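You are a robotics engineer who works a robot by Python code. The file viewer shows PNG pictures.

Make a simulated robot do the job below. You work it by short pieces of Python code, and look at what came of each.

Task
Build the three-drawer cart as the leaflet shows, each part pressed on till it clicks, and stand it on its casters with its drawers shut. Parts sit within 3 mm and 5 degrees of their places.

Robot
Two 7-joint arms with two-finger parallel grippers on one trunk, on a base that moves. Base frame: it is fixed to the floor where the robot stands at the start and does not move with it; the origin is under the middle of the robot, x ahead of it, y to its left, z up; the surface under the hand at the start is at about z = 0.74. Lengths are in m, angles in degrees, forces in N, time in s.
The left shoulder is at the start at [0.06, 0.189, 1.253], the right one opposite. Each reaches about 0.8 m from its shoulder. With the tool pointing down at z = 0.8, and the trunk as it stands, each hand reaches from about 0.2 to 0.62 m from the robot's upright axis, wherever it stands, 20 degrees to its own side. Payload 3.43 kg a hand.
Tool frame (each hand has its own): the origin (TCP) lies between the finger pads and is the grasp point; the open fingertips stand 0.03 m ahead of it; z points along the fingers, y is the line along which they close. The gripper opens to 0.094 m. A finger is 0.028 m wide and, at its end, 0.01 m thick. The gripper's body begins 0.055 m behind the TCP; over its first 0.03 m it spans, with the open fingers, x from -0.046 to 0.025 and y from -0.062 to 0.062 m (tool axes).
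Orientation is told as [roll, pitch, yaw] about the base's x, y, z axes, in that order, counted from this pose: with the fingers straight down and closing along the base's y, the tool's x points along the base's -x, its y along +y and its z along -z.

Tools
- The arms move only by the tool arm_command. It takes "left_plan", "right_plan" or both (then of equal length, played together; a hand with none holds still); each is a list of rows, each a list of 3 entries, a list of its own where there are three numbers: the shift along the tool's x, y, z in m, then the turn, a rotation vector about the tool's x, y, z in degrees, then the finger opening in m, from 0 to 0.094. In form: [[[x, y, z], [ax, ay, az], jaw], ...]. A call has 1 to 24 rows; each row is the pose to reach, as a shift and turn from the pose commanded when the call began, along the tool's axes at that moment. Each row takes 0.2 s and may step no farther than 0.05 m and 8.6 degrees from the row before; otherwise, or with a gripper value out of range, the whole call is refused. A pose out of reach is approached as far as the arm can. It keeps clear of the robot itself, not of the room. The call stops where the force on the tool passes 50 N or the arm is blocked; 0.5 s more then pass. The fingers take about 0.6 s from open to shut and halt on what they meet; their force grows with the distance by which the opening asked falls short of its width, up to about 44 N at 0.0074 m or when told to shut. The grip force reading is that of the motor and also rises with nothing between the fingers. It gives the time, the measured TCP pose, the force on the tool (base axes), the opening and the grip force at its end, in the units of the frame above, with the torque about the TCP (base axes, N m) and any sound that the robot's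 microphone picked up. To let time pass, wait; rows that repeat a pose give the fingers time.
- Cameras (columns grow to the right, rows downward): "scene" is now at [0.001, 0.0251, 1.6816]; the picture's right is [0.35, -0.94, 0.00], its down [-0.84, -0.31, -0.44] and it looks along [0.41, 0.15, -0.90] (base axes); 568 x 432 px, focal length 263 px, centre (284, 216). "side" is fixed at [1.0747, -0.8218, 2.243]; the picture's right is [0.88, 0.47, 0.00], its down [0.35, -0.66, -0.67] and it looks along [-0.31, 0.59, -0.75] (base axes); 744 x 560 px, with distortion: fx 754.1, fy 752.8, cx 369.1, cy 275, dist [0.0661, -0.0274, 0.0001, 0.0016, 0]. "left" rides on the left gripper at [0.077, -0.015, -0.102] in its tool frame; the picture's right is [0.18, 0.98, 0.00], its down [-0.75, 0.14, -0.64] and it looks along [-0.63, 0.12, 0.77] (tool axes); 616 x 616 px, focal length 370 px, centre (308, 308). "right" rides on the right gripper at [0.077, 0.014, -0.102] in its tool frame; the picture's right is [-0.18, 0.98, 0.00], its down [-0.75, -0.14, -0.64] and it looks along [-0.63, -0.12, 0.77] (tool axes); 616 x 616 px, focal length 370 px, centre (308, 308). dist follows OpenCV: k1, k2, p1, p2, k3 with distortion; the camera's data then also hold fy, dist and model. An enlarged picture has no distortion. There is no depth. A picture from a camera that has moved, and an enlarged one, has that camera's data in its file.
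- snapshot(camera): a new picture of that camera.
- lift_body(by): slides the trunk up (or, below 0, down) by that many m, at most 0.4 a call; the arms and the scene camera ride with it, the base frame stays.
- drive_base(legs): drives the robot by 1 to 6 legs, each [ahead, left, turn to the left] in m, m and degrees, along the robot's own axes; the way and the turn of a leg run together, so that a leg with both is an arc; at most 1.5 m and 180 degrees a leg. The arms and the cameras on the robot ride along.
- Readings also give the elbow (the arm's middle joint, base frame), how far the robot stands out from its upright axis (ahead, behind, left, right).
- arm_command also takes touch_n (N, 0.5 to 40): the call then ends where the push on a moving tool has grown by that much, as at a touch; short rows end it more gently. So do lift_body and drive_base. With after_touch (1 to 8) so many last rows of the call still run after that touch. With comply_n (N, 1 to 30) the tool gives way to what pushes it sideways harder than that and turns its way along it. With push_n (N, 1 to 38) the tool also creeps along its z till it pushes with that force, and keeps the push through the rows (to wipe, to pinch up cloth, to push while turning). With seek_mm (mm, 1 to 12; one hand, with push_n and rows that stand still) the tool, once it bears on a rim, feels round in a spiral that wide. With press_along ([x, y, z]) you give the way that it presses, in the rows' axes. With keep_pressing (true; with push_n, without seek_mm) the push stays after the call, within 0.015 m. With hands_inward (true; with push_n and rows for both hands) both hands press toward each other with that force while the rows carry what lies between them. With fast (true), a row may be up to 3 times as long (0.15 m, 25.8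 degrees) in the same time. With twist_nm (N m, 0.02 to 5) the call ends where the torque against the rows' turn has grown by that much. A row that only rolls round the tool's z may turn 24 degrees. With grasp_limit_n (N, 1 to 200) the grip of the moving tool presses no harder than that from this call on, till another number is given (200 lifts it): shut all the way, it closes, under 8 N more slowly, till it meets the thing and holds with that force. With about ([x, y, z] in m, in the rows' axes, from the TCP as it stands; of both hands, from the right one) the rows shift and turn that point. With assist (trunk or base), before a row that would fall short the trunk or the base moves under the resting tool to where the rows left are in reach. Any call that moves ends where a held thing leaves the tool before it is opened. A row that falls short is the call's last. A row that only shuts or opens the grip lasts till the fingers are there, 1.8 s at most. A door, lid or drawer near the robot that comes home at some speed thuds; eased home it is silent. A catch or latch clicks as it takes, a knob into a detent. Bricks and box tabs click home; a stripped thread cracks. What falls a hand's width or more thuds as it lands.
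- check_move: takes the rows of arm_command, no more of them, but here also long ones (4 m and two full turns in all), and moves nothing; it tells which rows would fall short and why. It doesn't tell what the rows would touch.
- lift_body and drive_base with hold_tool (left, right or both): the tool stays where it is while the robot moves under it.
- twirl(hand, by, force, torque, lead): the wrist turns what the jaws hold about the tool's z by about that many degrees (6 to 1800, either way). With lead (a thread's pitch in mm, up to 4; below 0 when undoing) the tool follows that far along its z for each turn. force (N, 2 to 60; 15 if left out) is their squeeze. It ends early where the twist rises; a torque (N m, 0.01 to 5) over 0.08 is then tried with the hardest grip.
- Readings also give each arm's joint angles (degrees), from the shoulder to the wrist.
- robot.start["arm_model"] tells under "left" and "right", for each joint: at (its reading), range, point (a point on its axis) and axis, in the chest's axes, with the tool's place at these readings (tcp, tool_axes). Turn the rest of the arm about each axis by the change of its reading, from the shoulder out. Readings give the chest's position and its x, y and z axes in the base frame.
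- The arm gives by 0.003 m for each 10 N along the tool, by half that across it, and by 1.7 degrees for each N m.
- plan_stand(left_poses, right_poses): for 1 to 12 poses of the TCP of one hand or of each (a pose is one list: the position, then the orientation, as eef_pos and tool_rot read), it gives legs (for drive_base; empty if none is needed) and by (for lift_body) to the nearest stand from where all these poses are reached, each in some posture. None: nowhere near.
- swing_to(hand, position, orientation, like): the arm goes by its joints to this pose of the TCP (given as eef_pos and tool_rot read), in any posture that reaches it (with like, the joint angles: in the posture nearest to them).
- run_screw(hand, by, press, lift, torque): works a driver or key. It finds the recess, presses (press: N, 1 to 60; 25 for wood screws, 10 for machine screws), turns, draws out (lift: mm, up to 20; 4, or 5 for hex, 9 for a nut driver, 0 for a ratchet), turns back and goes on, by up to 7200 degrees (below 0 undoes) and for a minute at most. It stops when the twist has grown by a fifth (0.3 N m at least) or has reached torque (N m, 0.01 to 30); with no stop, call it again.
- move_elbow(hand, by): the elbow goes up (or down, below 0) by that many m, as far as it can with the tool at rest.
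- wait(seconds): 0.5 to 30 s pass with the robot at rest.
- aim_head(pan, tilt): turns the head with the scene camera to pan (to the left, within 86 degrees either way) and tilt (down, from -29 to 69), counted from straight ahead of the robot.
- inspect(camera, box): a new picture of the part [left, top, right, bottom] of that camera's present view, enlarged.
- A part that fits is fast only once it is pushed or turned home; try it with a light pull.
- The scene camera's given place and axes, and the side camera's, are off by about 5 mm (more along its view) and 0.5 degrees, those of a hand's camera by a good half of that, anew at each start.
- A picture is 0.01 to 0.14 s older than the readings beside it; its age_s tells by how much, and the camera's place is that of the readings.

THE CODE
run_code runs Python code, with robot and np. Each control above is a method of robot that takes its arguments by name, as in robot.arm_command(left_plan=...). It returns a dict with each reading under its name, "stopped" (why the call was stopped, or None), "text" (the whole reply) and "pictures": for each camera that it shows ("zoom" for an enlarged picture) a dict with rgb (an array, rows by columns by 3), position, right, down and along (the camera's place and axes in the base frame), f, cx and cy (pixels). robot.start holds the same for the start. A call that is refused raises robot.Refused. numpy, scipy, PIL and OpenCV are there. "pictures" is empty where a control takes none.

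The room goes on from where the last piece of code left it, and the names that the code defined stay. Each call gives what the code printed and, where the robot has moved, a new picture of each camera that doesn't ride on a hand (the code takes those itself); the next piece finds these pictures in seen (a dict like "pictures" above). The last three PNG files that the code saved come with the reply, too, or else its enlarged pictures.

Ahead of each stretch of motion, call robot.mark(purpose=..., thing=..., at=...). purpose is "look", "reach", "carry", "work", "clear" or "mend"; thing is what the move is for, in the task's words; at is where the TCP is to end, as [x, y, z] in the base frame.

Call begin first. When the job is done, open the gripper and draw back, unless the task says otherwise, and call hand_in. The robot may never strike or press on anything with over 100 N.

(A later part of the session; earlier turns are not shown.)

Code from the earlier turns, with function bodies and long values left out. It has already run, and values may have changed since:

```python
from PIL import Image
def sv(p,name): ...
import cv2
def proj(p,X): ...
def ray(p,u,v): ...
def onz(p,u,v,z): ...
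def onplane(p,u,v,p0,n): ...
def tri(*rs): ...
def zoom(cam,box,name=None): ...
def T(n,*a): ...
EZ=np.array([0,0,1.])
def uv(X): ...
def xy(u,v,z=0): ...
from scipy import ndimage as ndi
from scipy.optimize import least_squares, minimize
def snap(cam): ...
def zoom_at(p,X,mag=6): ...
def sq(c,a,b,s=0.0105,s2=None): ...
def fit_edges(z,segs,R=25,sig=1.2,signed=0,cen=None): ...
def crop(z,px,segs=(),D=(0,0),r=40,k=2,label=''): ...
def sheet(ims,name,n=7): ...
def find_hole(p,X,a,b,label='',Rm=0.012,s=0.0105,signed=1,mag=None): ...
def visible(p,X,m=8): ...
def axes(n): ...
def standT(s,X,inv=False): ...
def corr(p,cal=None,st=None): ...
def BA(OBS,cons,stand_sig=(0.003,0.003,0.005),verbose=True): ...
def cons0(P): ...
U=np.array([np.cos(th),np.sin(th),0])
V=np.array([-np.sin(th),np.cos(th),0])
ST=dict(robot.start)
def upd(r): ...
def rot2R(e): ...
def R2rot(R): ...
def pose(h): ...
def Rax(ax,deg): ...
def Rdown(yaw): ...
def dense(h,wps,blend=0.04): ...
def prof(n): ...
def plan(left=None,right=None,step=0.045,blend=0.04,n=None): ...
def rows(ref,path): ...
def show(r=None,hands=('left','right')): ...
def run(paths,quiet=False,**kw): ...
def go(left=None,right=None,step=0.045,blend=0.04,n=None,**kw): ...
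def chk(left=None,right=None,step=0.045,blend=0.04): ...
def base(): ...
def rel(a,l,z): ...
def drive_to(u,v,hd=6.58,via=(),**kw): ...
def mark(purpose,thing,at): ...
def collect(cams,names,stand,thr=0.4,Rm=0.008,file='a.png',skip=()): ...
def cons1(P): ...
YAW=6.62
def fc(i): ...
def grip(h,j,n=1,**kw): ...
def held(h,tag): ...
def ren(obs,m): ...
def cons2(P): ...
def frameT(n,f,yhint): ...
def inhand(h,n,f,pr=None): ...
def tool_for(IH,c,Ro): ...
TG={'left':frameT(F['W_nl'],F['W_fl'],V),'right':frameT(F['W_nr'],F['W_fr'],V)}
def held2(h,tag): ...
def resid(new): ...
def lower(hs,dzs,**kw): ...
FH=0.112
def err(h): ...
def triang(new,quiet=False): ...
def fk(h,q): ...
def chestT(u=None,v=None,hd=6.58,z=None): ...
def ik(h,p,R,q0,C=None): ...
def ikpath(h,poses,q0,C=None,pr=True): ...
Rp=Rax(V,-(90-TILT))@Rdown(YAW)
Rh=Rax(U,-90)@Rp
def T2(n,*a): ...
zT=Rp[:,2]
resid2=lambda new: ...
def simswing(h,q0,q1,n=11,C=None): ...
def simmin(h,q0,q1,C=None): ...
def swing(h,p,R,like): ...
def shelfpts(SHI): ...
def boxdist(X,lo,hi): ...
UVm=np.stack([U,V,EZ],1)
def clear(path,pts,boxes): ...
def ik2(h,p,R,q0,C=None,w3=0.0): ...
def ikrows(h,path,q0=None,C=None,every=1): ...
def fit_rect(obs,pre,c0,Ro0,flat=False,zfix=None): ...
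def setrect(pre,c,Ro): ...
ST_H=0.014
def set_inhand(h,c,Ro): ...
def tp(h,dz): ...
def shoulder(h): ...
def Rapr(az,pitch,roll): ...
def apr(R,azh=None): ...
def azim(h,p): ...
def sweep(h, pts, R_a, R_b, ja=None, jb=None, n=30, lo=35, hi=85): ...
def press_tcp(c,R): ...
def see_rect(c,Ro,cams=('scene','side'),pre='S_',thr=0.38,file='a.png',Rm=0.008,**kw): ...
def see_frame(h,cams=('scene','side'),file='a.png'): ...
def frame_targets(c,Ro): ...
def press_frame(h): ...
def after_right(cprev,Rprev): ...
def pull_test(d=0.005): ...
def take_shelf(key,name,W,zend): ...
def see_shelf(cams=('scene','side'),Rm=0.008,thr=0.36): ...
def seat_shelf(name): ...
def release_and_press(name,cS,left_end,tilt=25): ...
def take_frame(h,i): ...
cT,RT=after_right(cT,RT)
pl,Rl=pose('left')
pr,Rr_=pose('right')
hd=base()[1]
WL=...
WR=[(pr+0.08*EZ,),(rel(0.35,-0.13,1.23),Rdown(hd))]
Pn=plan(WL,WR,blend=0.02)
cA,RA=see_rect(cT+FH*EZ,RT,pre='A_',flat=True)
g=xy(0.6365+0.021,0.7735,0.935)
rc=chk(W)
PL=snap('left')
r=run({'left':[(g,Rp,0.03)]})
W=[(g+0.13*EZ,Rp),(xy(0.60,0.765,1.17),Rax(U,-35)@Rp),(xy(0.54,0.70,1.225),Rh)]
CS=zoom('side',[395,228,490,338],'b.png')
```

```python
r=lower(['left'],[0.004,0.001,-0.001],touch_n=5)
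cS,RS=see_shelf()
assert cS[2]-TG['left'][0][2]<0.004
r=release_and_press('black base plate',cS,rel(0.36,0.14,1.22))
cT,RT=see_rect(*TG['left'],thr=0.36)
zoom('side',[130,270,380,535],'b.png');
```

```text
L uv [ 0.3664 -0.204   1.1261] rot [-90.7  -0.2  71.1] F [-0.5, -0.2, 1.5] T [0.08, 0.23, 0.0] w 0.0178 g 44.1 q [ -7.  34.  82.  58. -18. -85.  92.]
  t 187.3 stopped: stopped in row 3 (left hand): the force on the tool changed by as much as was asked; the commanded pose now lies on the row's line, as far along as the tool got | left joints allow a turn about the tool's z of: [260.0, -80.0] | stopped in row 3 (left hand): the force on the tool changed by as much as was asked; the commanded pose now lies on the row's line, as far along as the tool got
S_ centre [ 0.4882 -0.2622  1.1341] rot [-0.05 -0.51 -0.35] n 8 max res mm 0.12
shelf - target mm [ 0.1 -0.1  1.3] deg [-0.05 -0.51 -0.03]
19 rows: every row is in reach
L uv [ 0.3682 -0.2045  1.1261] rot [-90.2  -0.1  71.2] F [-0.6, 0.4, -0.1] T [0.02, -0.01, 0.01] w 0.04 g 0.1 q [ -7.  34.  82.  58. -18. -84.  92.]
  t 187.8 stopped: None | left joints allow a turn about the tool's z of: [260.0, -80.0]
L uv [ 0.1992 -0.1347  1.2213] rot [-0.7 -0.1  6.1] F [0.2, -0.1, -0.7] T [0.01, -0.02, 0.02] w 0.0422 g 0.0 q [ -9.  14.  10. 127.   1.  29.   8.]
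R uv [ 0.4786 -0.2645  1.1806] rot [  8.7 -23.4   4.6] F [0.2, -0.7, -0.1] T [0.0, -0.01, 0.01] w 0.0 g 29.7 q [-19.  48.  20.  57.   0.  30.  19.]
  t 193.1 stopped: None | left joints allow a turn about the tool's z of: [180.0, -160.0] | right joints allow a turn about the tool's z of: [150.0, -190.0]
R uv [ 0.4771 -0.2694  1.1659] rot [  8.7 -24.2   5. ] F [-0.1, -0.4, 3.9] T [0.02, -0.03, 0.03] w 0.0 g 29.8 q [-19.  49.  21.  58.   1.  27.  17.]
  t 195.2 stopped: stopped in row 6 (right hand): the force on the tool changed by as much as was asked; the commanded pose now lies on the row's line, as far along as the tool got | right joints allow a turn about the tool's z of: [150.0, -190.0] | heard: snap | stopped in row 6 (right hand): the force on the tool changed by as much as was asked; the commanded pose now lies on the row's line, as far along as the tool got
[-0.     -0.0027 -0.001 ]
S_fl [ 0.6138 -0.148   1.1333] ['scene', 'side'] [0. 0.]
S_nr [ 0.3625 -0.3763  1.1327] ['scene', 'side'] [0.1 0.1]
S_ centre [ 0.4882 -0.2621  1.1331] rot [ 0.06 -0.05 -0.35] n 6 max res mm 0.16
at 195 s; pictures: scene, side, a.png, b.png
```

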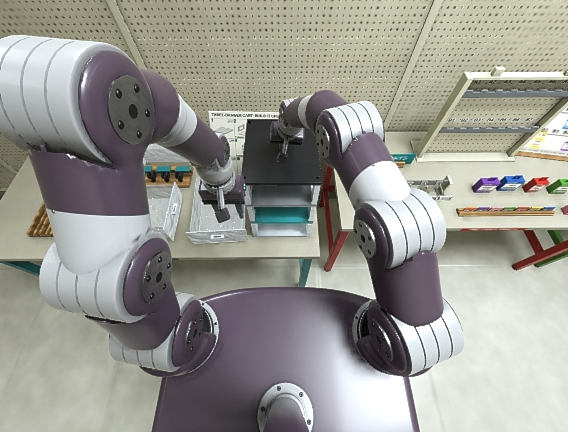

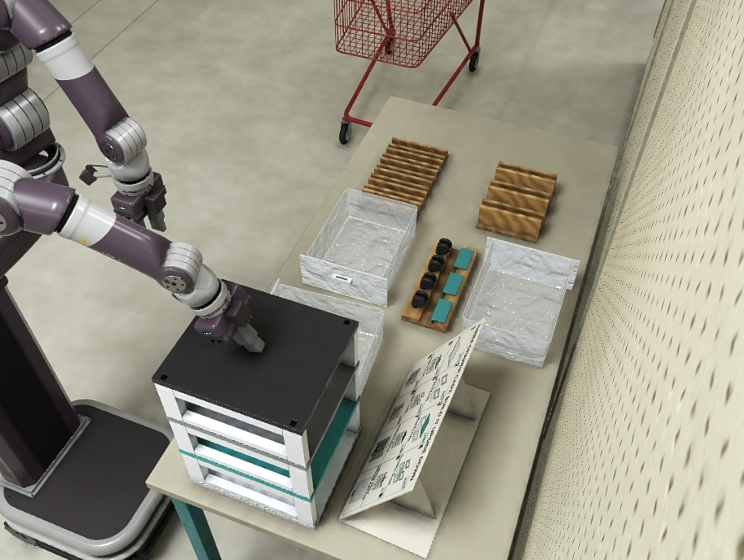

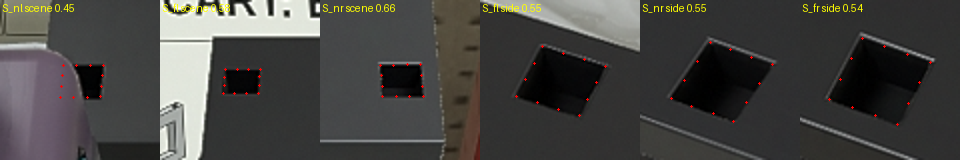

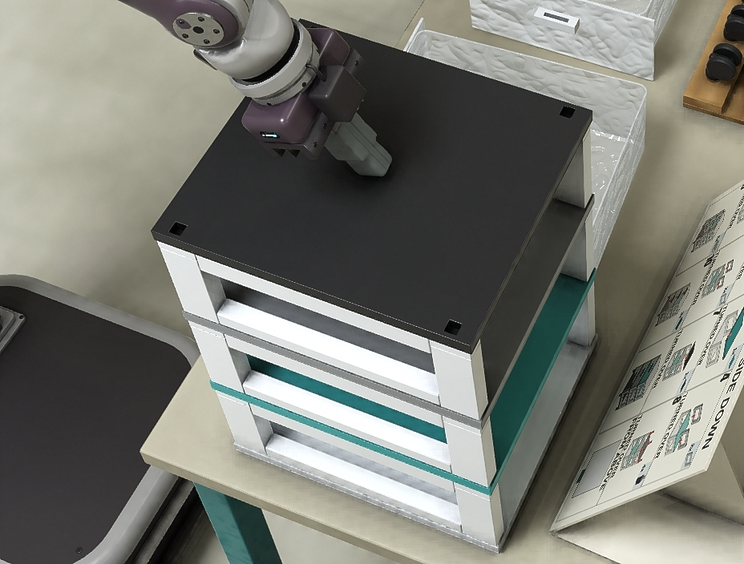

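```python
B1=zoom('side',[0,380,240,560],'a.png');B1['cam']='side'
B2=zoom('scene',[260,225,360,300],'b.png');B2['cam']='scene'
CH=zoom('scene',[120,135,215,207],'c.png');CH['cam']='scene'
print(ST['stands out'])
```

```text
[0.659, 0.253, 0.264, 0.272]
at 195 s; pictures: a.png, b.png, c.png
```

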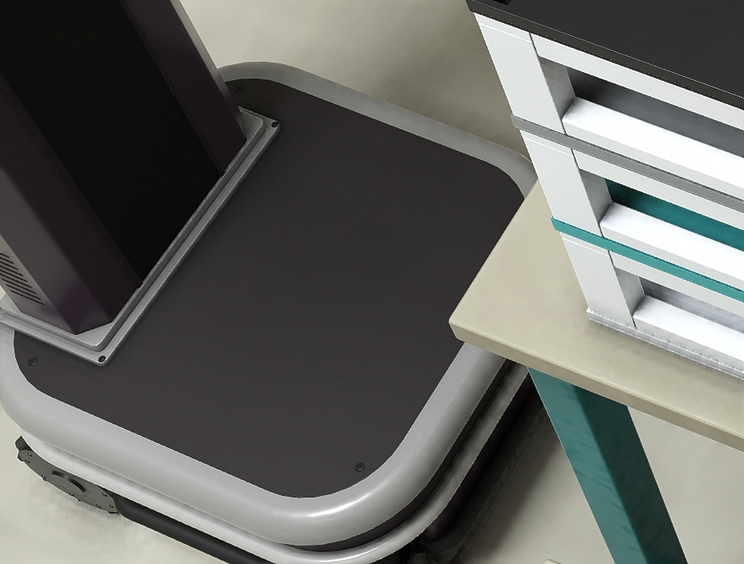

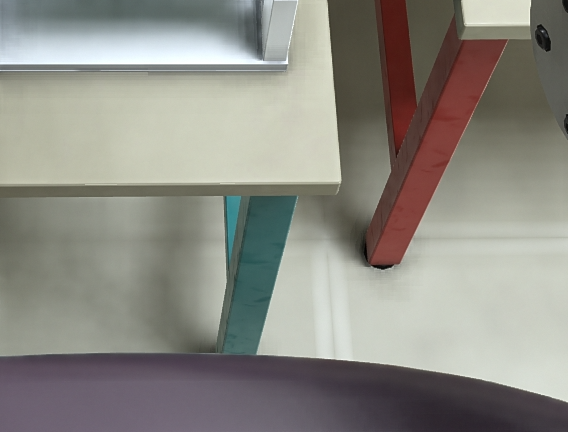

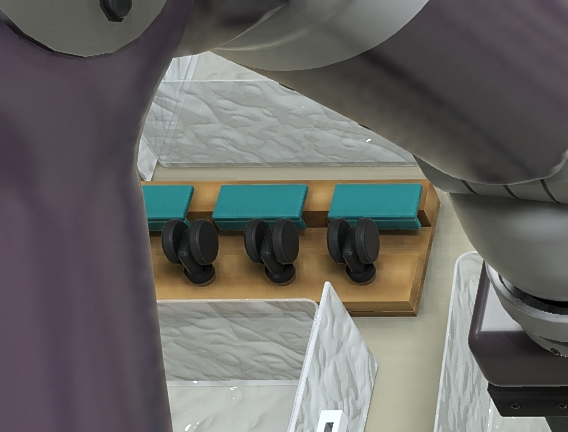

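```python
def xint(a,pa,b,pb):
    o1,d1=ray(corr(a),*pa);o2,d2=ray(corr(b),*pb); t=np.linalg.solve(np.array([d1[:2],-d2[:2]]).T,(o2-o1)[:2]); return uv(o1+d1*t[0])
print('leg near -v corner',xint(B1,(529,370),B2,(297,197)),xint(B1,(615,563),B2,(257,353)))
print('table corner',uv(onz(corr(B1),449,320,0.74)),uv(onz(corr(B2),341,183,0.74)))
b,hd=base()
for z in(0.2,0.25,0.3,0.35):
    print(z,[np.round(Rax(EZ,hd).T@(onz(corr(B1),*px,z)-b),3)[:2] for px in[(359,467),(32,362),(239,90),(101,359),(274,124),(490,400),(150,490)]])
# casters: wheel face centres (-v face) and holder corners
T2('holder near -v top',CS,(160,443),CH,(417,302))
T2('holder near -v bot',CS,(160,471),CH,(417,316))
T2('holder far -v top',CS,(392,505),CH,(429,180))
w0=T2('wheel0 face',CS,(250,384),CH,(372,243))
w1=T2('wheel1 face',CS,(294,289),CH,(291,243))
w2=T2('wheel2 face',CS,(334,199),CH,(209,243))
print(uv(onplane(corr(CS),373,112,w2+0.06*V,V)))
for px in[(216,377),(285,392)]: print('rim',uv(onplane(corr(CS),*px,w0,V)))
h0=T2('handle0 corner near -v',CS,(312,464),CH,(416,219))
T2('handle0 corner far -v',CS,(382,483),CH,(423,184))
T2('handle0 corner far +v',CS,(425,378),CH,(335,184))
zoom('side',[405,280,445,320],'a.png');
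```

```text
leg near -v corner [ 0.2824 -0.4005  0.6467] [ 0.2836 -0.4014  0.2903]
table corner [ 0.2528 -0.4204  0.74  ] [ 0.2514 -0.421   0.74  ]
0.2 [array([ 0.156, -0.11 ]), array([-0.18 , -0.137]), array([-0.178,  0.174]), array([-0.123, -0.111]), array([-0.123,  0.154]), array([ 0.23 , -0.014]), array([-0.004, -0.196])]
0.25 [array([ 0.18 , -0.124]), array([-0.148, -0.15 ]), array([-0.146,  0.153]), array([-0.092, -0.125]), array([-0.092,  0.134]), array([ 0.253, -0.029]), array([ 0.024, -0.208])]
0.3 [array([ 0.204, -0.137]), array([-0.116, -0.163]), array([-0.114,  0.133]), array([-0.061, -0.138]), array([-0.061,  0.114]), array([ 0.275, -0.045]), array([ 0.052, -0.219])]
0.35 [array([ 0.228, -0.151]), array([-0.083, -0.175]), array([-0.082,  0.113]), array([-0.031, -0.151]), array([-0.03 ,  0.094]), array([ 0.297, -0.061]), array([ 0.08, -0.23])]
holder near -v top [0.611  0.1841 0.7637] [2.8 2.8]
holder near -v bot [0.6118 0.1886 0.7408] [0.2 0.2]
holder far -v top [0.7297 0.1887 0.7702] [1.1 1.1]
wheel0 face [0.6467 0.215  0.7928] [0.6 0.6]
wheel1 face [0.6472 0.28   0.793 ] [0.9 0.9]
wheel2 face [0.6471 0.3448 0.7934] [0.4 0.4]
[0.6483 0.4048 0.7993]
rim [0.6296 0.215  0.7914]
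rim [0.6647 0.215  0.7955]
handle0 corner near -v [0.6865 0.193  0.774 ] [1. 1.]
handle0 corner far -v [0.7219 0.1925 0.7761] [1.1 1.1]
handle0 corner far +v [0.7218 0.2646 0.7758] [0.3 0.3]
at 195 s; pictures: a.png
```

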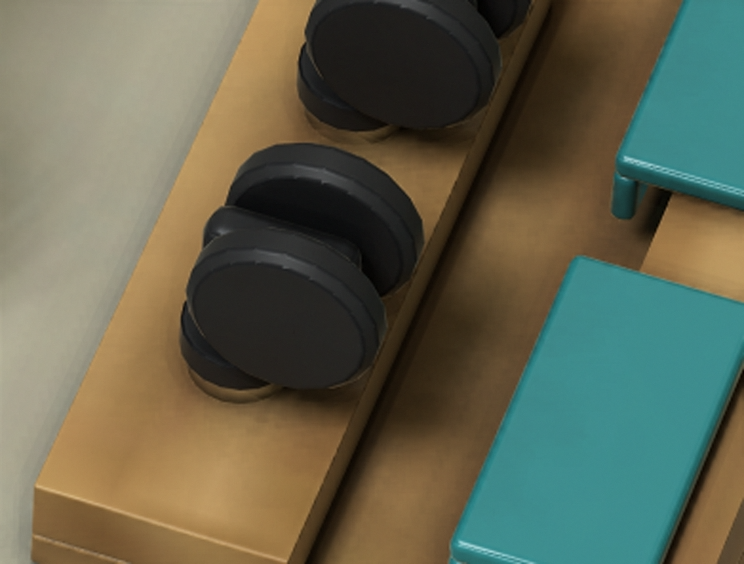

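```python
pr,Rr_=pose('right'); hd=base()[1]
mark('clear','black base plate',rel(0.38,-0.12,1.24))
WR=[(pr+0.03*EZ,Rr_,0.0)]+sweep('right',[pr+0.03*EZ,pr+0.07*EZ-0.10*U-0.04*V,rel(0.38,-0.12,1.24)],Rr_,Rdown(hd),0.0,0.05,n=12)
r=go(None,WR,blend=0.02); assert not r['stopped']
CW=[xy(0.647,0.229+0.065*i,0.793) for i in range(4)]
mark('reach','casters',CW[3])
drive_to(0.12,0.326,via=[(-0.03,-0.08,6.58)])
R15=Rapr(YAW,15,0)
hl,hr=CW[3]+0.13*EZ-0.05*U,CW[0]+0.13*EZ-0.05*U
WL=[(hl+0.10*EZ-0.04*U,Rapr(YAW,3,0),0.048),(hl,Rapr(YAW,10,0))];WR=[(hr+0.10*EZ-0.04*U,Rapr(YAW,3,0),0.048),(hr,Rapr(YAW,10,0))]
Pn=plan(WL+[(CW[3]+0.05*EZ,R15),(CW[3]+0.005*EZ,)],WR+[(CW[0]+0.05*EZ,R15),(CW[0]+0.005*EZ,)])
ikrows('left',Pn['left'],every=2);ikrows('right',Pn['right'],every=2)
chk(WL+[(CW[3]+0.05*EZ,R15),(CW[3]+0.005*EZ,)],WR+[(CW[0]+0.05*EZ,R15),(CW[0]+0.005*EZ,)]);
```

```text
R uv [ 0.2182 -0.3959  1.2394] rot [0.2 0.8 6.4] F [0.2, -0.9, -0.2] T [0.02, -0.02, 0.0] w 0.0505 g 0.0 q [-12.   3.  32. 106.   0.  40.  11.]
  t 198.5 stopped: None | right joints allow a turn about the tool's z of: [160.0, -180.0]
legs [[0.128 0.194 0.28 ]
 [0.15  0.406 0.   ]] -> base uv [0.1229 0.3181 0.    ] 7.3
L uv [0.4771 0.4647 1.2205] rot [-0.7 -0.1  7.4] F [-0.3, -0.6, 0.9] T [0.01, -0.02, 0.02] w 0.0422 g 0.1 q [ -9.  14.  10. 126.   1.  29.   8.]
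R uv [0.4999 0.2046 1.2396] rot [-0.1  0.7  7.5] F [-0.4, 0.0, -0.2] T [-0.02, -0.02, -0.04] w 0.0505 g 0.0 q [-12.   3.  32. 106.   0.  40.  12.]
  t 203.0 stopped: None | 
0 [ -9.  16.  11. 125.   1.  27.   8.] 0.0
2 [-11.  30.  15. 117.   1.  17.  11.] 0.0
4 [-13.  44.  17. 106.  -2.  11.  15.] 0.0
6 [-14.  57.  21.  91. -13.   6.  26.] 0.0
8 [-13.  66.  35.  64. -27.   5.  40.] 0.0
10 [-13.  88.  24.  47. -25.   7.  36.] 0.0
12 [-12. 101.  15.  41. -19.   9.  30.] 0.0
0 [-12.   4.  33. 105.  -0.  38.  12.] 0.0
2 [-13.  16.  38.  99.  -1.  26.  14.] 0.0
4 [-14.  30.  41.  89.  -2.  17.  16.] 0.0
6 [-14.  46.  43.  76.  -8.  10.  23.] 0.0
8 [-13.  61.  46.  55. -20.   8.  34.] 0.0
10 [-13.  84.  34.  38. -21.   9.  33.] 0.0
12 [-12.  97.  25.  32. -17.  12.  30.] 0.0
13 rows: every row is in reach
at 203 s; pictures: scene, side
```

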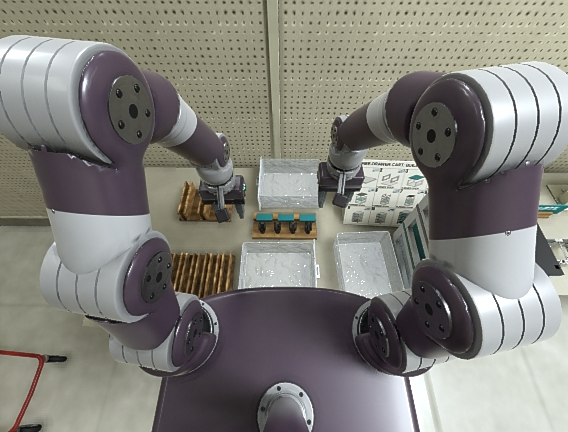

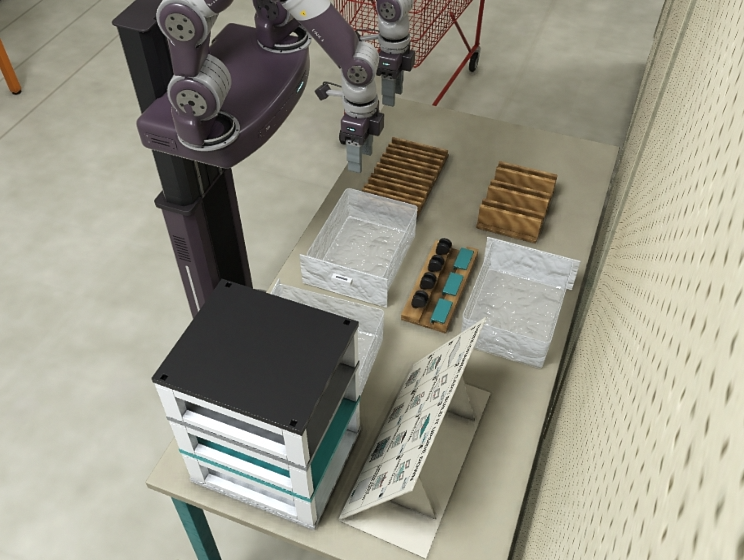

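```python
CH=zoom('scene',[240,190,335,262],'a.png');CH['cam']='scene'
L1=zoom('scene',[345,170,435,238]);
Image.fromarray(L1['rgb']).resize((1420,1080),Image.LANCZOS).save('b.png')
PR=snap('right'); sv(PR,'c.png')
```

```text
at 203 s; pictures: a.png, b.png, c.png
```

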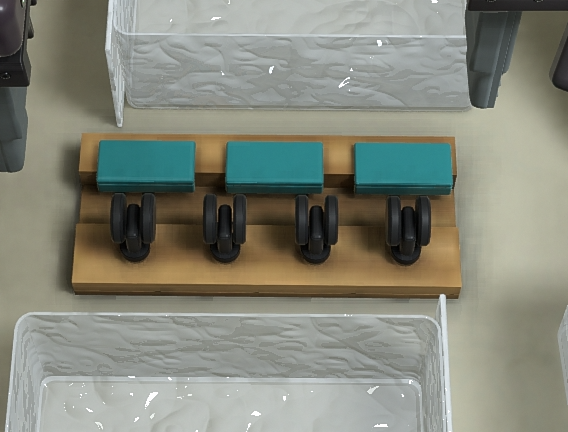

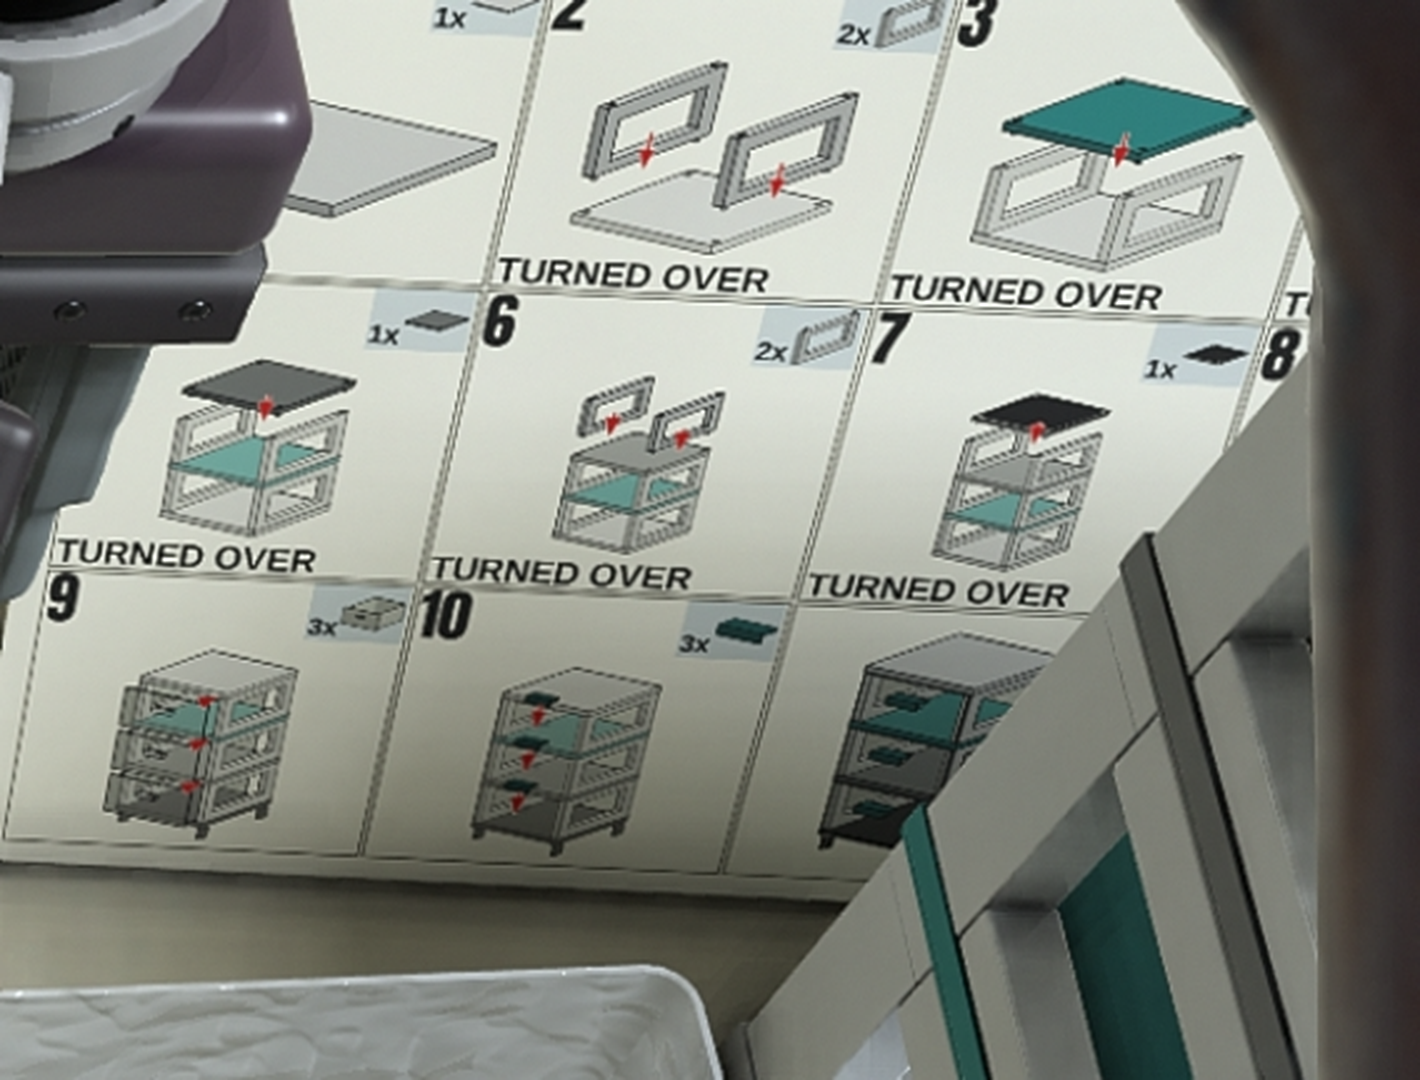

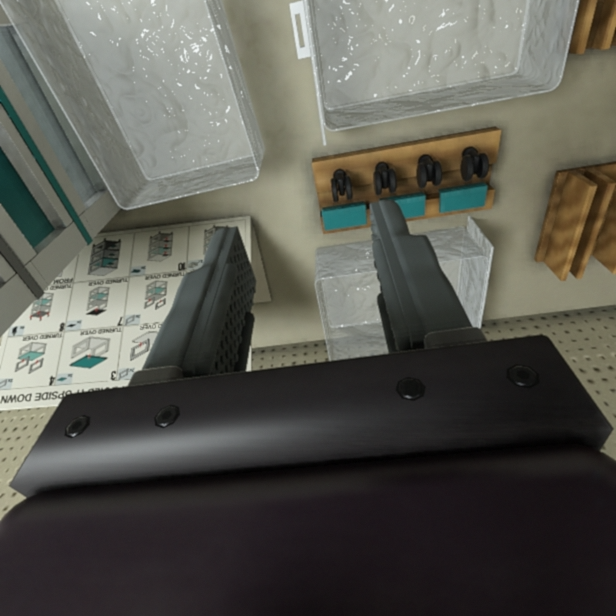

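```python
R11=Rapr(YAW,11,0)
hl,hr=CW[3]+0.085*EZ-0.015*U,CW[0]+0.085*EZ-0.015*U
WL=[(hl+0.13*EZ-0.04*U,Rapr(YAW,0,0),0.048),(hl,Rapr(YAW,8,0))];WR=[(hr+0.13*EZ-0.04*U,Rapr(YAW,0,0),0.048),(hr,Rapr(YAW,8,0))]
r=go(WL,WR); assert not r['stopped']
PL=snap('left');PR=snap('right')
ZL=zoom_at(PL,CW[3]-0.008*EZ,3.2);ZR=zoom_at(PR,CW[0]-0.008*EZ,3.2);sv(ZL,'a.png');sv(ZR,'b.png');sv(PL,'c.png')
```

```text
L uv [0.6326 0.4211 0.8759] rot [ 0.2 -8.1  6.3] F [0.2, 0.4, 0.1] T [-0.01, 0.01, 0.01] w 0.0481 g 0.0 q [-13.  83.  14.  65. -10.  10.  21.]
R uv [0.6327 0.2267 0.8788] rot [ 0.2 -8.1  6.4] F [0.8, 0.7, 0.0] T [-0.01, 0.02, 0.02] w 0.0482 g 0.1 q [-12.  75.  32.  51.  -7.  14.  20.]
  t 206.5 stopped: None | left joints allow a turn about the tool's z of: [190.0, -150.0] | right joints allow a turn about the tool's z of: [150.0, -190.0]
at 207 s; pictures: scene, side, a.png, b.png, c.png
```

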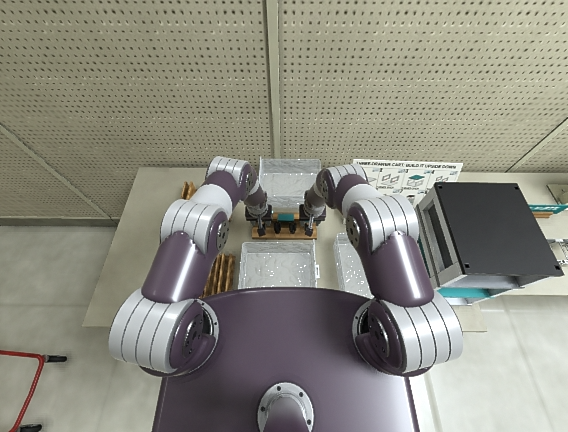

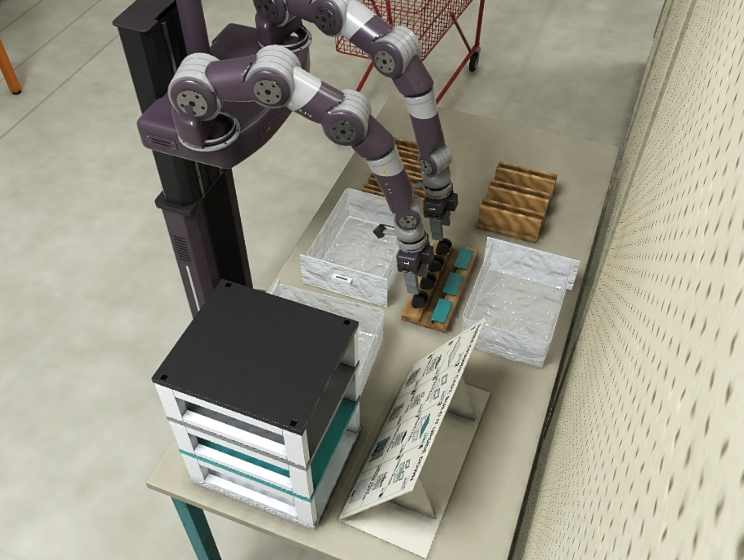

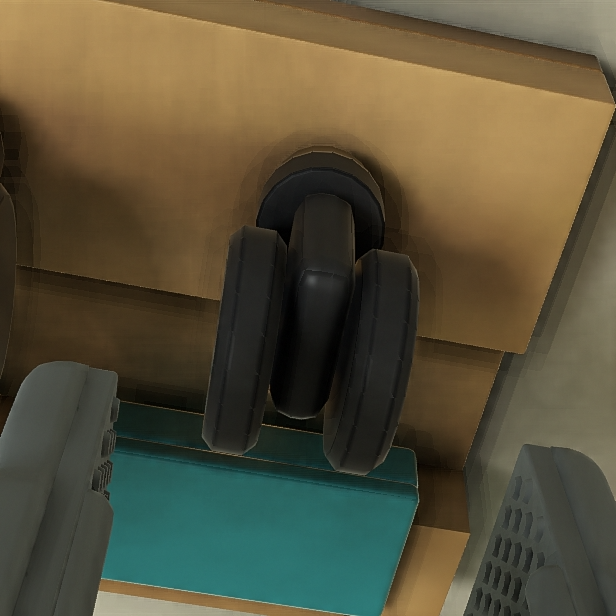

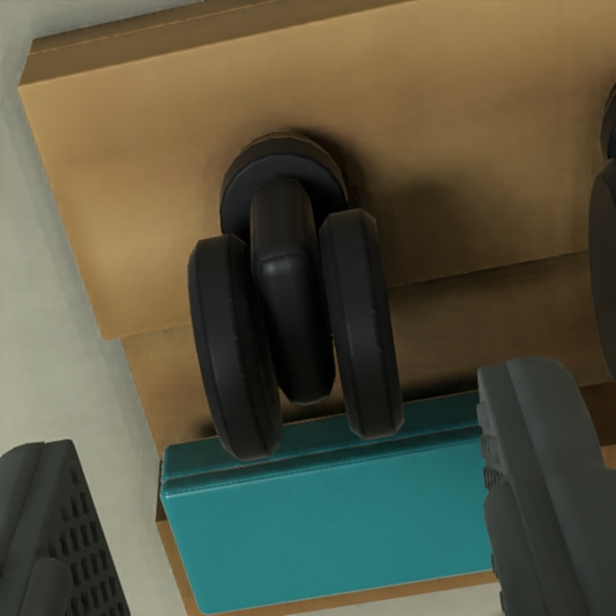

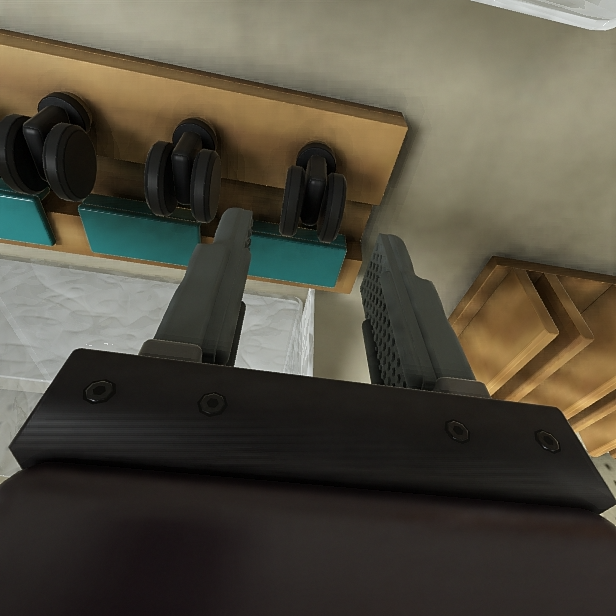

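```python
def caster_hulls(par,c,Ro=None):
    # c: stem axis at the collar's seat; par: rc,hc,rw,du,zw,wo,wi
    Ro=UVm if Ro is None else Ro; rc,hc,rw,du,zw,wo,wi=par; t=np.linspace(0,2*np.pi,48,endpoint=False); cs,sn=np.cos(t),np.sin(t); o=np.ones_like(t); H=[]
    H.append(np.vstack([np.stack([rc*cs,rc*sn,z*o],1) for z in(0,hc)]))
    for s in(-1,1):
        H.append(np.vstack([np.stack([du+r*cs,s*y*o,zw+r*sn],1) for r,y in((rw-.0015,wo),(rw,wo-.0015),(rw,wi+.0015),(rw-.0015,wi))]))
    H.append(np.array([[x,y,z] for x,z in((-.006,hc),(.006,hc),(-.006,zw),(du+.008,zw+.006),(du+.008,zw-.006)) for y in(-.004,.004)]))
    return [c+h@Ro.T for h in H]
def render(z,H):
    m=np.zeros(z['rgb'].shape[:2],np.uint8); q=corr(z)
    for h in H:
        P=cv2.convexHull(((proj(q,h)-0.5)*16).astype(np.int32)); cv2.fillConvexPoly(m,P,255,cv2.LINE_AA,4)
    return m/255.
def darkmask(z):
    a=z['rgb'].astype(float); mx=a.max(2); mn=a.min(2); sat=(mx-mn)/(mx+8)
    return ndi.gaussian_filter(((sat<0.3)&(mx<110)).astype(float),1.0)
views=[]
for P_,i in((PL,3),(PL,2),(PL,1),(PR,0),(PR,1),(PR,2)):
    if visible(P_,CW[i],40): views.append((zoom_at(P_,CW[i]-0.008*EZ,3.5),i))
CS6=zoom('side',[395,228,490,338]);CS6['cam']='side'
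views+=[(CS6,1),(CS6,2),(CS6,3),(CH,0),(CH,3)]
x0=np.array([0.636,0.229,0.764,0.011,0.005,0.018,0.011,0.029,0.015,0.006])
def cpos(x,i): return xy(x[0],x[1]+0.065*i,x[2])
masks=[darkmask(z) for z,i in views]
rois=[cv2.dilate((render(z,caster_hulls(x0[3:],cpos(x0,i)))>0).astype(np.uint8),np.ones((int(0.008*z['f']/np.linalg.norm(CW[i]-z['position'])),)*2,np.uint8))>0 for z,i in views]
def cost(x):
    x=x/1000; s=0
    for (z,i),m,ro in zip(views,masks,rois):
        s+=np.abs(render(z,caster_hulls(x[3:],cpos(x,i)))-m)[ro].mean()*(1 if z['cam'] in('left','right') else .5)
    return s
sol=minimize(cost,x0*1000,method='Powell',options=dict(xtol=0.02,ftol=1e-4,maxfev=1500,direc=np.eye(10)*0.7)); xc=sol.x/1000; print(sol.x,sol.fun,cost(x0*1000))
def outline(z,H,c,r=None):
    m=render(z,H); e=cv2.Canny((m*255).astype(np.uint8),50,150)>0; a=np.clip(z['rgb'].astype(float)**0.7*5.3,0,255).astype(np.uint8); a[e]=(255,0,0)
    px=proj(corr(z),c)[0]; r=r or int(0.035*z['f']/np.linalg.norm(c-z['position']))
    return Image.fromarray(a).crop((int(px[0])-r,int(px[1])-r,int(px[0])+r,int(px[1])+r)).resize((380,380),Image.LANCZOS)
sheet([outline(z,caster_hulls(xc[3:],cpos(xc,i)),CW[i]-0.006*EZ) for z,i in views],'a.png',4)
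```

```text
[635.7469 226.2353 772.9492  10.5031  -0.5908  17.411   10.5416  24.168   14.4023   5.2927] 0.7822681116540257 1.5530659153600777
at 207 s; pictures: a.png
```

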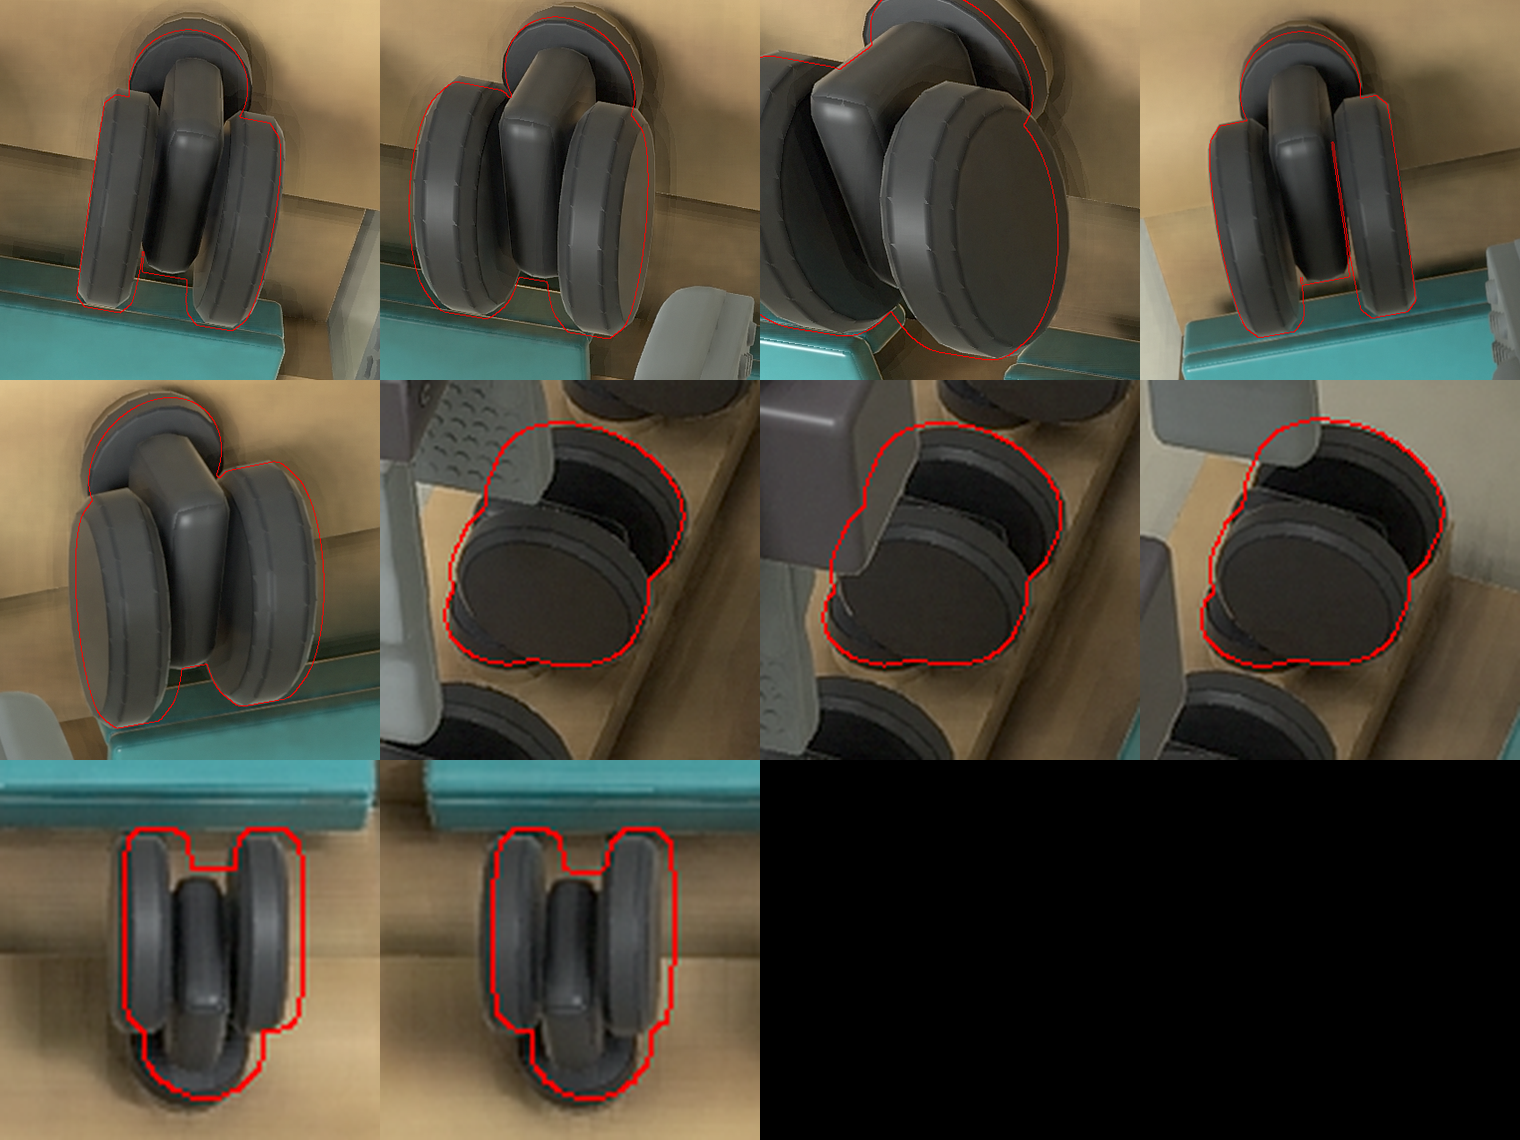

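```python
CW=[xy(0.6465,0.2268+0.065*i,0.7955) for i in range(4)]
def cg(i,R): return CW[i]-0.003*U-0.012*R[:,2]
mark('reach','casters',cg(3,R11))
r=go([(cg(3,R11)+0.04*EZ,R11),(cg(3,R11),)],[(cg(0,R11)+0.04*EZ,R11),(cg(0,R11),)],step=0.025,blend=0.015); assert not r['stopped']
print(uv(pose('left')[0]-cg(3,R11))*1000,uv(pose('right')[0]-cg(0,R11))*1000)
PL=snap('left');PR=snap('right')
ZL=zoom_at(PL,CW[3]-0.008*EZ,2.5);ZR=zoom_at(PR,CW[0]-0.008*EZ,2.5);sv(ZL,'a.png');sv(ZR,'b.png')
zoom('side',[385,225,495,335],'c.png');
```

```text
L uv [0.6404 0.423  0.8083] rot [ -0.4 -10.8   6.9] F [0.3, 0.7, 0.2] T [-0.02, 0.03, -0.01] w 0.0481 g 0.0 q [-12. 100.   9.  49. -10.  11.  21.]
R uv [0.643  0.2264 0.806 ] rot [ -0.2 -11.1   6.8] F [-0.3, 0.2, 0.1] T [0.03, 0.01, 0.01] w 0.0482 g 0.1 q [-12.  96.  24.  36. -10.  15.  23.]
  t 208.0 stopped: None | left joints allow a turn about the tool's z of: [190.0, -150.0] | right joints allow a turn about the tool's z of: [150.0, -200.0]
[-0.8198  1.2054  1.0205] [ 1.7698 -0.3863 -1.2795]
at 208 s; pictures: scene, side, a.png, b.png, c.png
```

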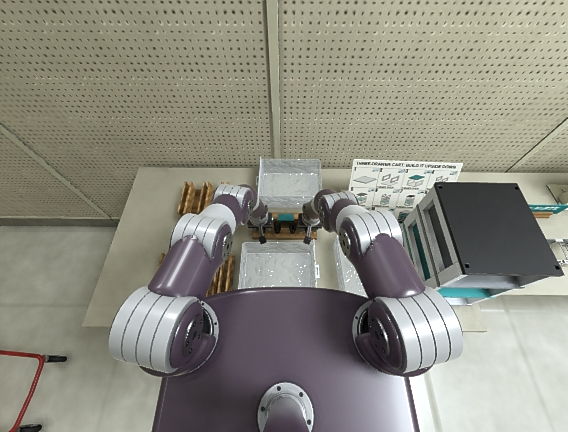

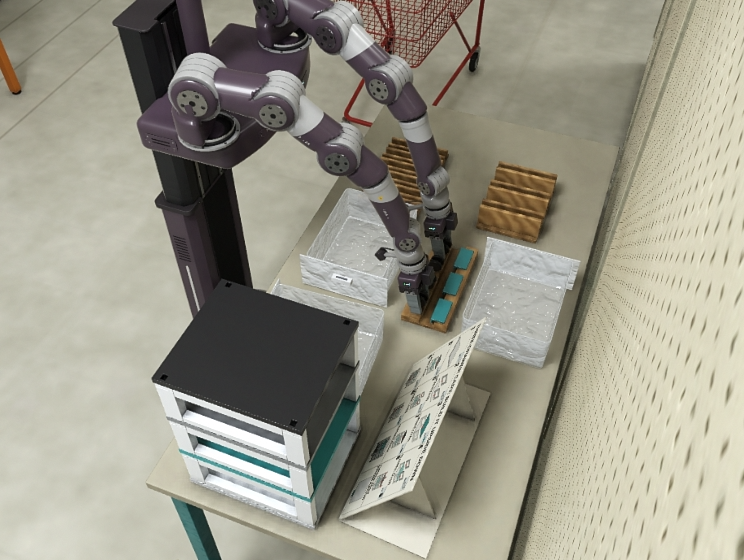

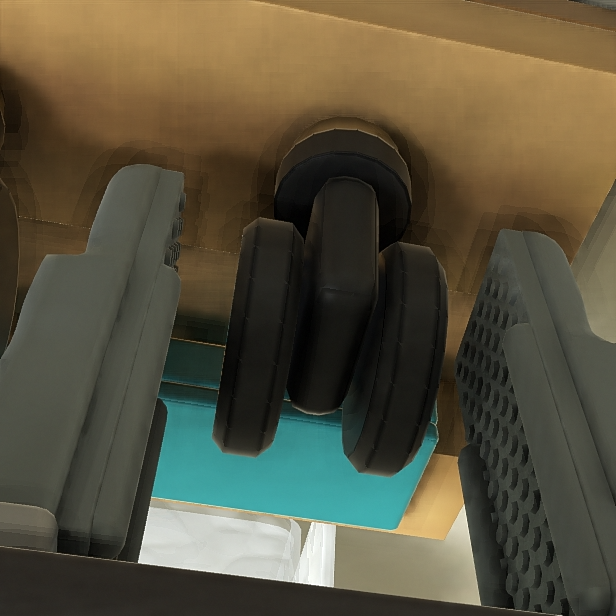

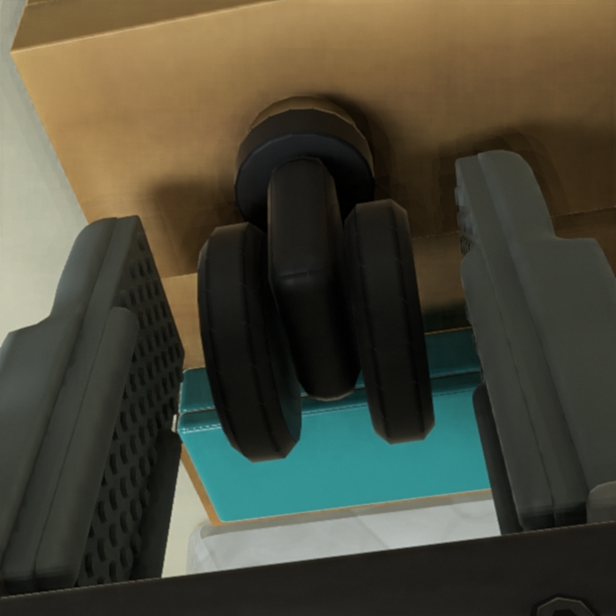

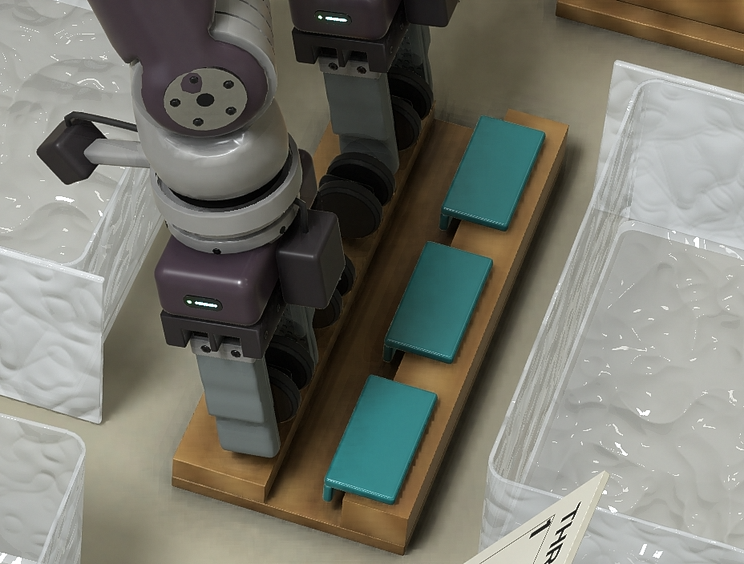

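```python
def darkmask(z):
    a=z['rgb'].astype(float); mx=a.max(2); mn=a.min(2); sat=(mx-mn)/(mx+6)
    return ndi.gaussian_filter(((sat<0.33)&(mx<75)).astype(float),1.0)
vw=[v for v in views if v[0]['cam'] in('left','right')]+[(ZL,3),(ZR,0)]
for P_,i in((PL,2),(PR,1)):
    if visible(P_,CW[i],30): vw.append((zoom_at(P_,CW[i]-0.008*EZ,2.5),i))
def down2(z):
    q=dict(z); q['rgb']=cv2.resize(z['rgb'],None,fx=.5,fy=.5,interpolation=cv2.INTER_AREA); q['f']=z['f']/2;q['cx']=z['cx']/2;q['cy']=z['cy']/2; return q
vw=[(down2(z),i) for z,i in vw]
def shp(x): return [x[0],0.0,x[1],x[2],x[3],x[4],x[5]]
def cp2(x,cam,i): o=x[6:9] if cam=='left' else x[9:12]; return xy(o[0],o[1]+0.065*i,o[2])
x0=np.array([10.7,17.5,10.5,23,14.5,6, 636,226.8,772, 636,226.8,772])
masks=[darkmask(z) for z,i in vw]
rois=[cv2.dilate((render(z,caster_hulls(shp(x0/1000),cp2(x0/1000,z['cam'],i)))>0).astype(np.uint8),np.ones((int(0.006*z['f']/np.linalg.norm(CW[i]-z['position'])),)*2,np.uint8))>0 for z,i in vw]
def resv(x):
    x=x/1000; return np.concatenate([ndi.gaussian_filter(render(z,caster_hulls(shp(x),cp2(x,z['cam'],i)))-m,1.5)[ro][::3] for (z,i),m,ro in zip(vw,masks,rois)])
x=x0.copy()
for it in range(8):
    r0=resv(x); J=np.stack([(resv(x+e*0.3)-resv(x-e*0.3))/0.6 for e in np.eye(12)],1); x=x-np.linalg.solve(J.T@J+np.eye(12)*1.0,J.T@r0)
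print(x,np.abs(r0).mean()); xc=x/1000
sheet([outline(z,caster_hulls(shp(xc),cp2(xc,z['cam'],i)),CW[i]-0.006*EZ) for z,i in vw],'a.png',4)
```

```text
[ 10.5628  17.2295  11.4386  23.3128  14.5901   5.8469 634.9783 226.5481 772.0174 635.5436 226.7488 771.8085] 0.11261277704426528
at 208 s; pictures: a.png
```

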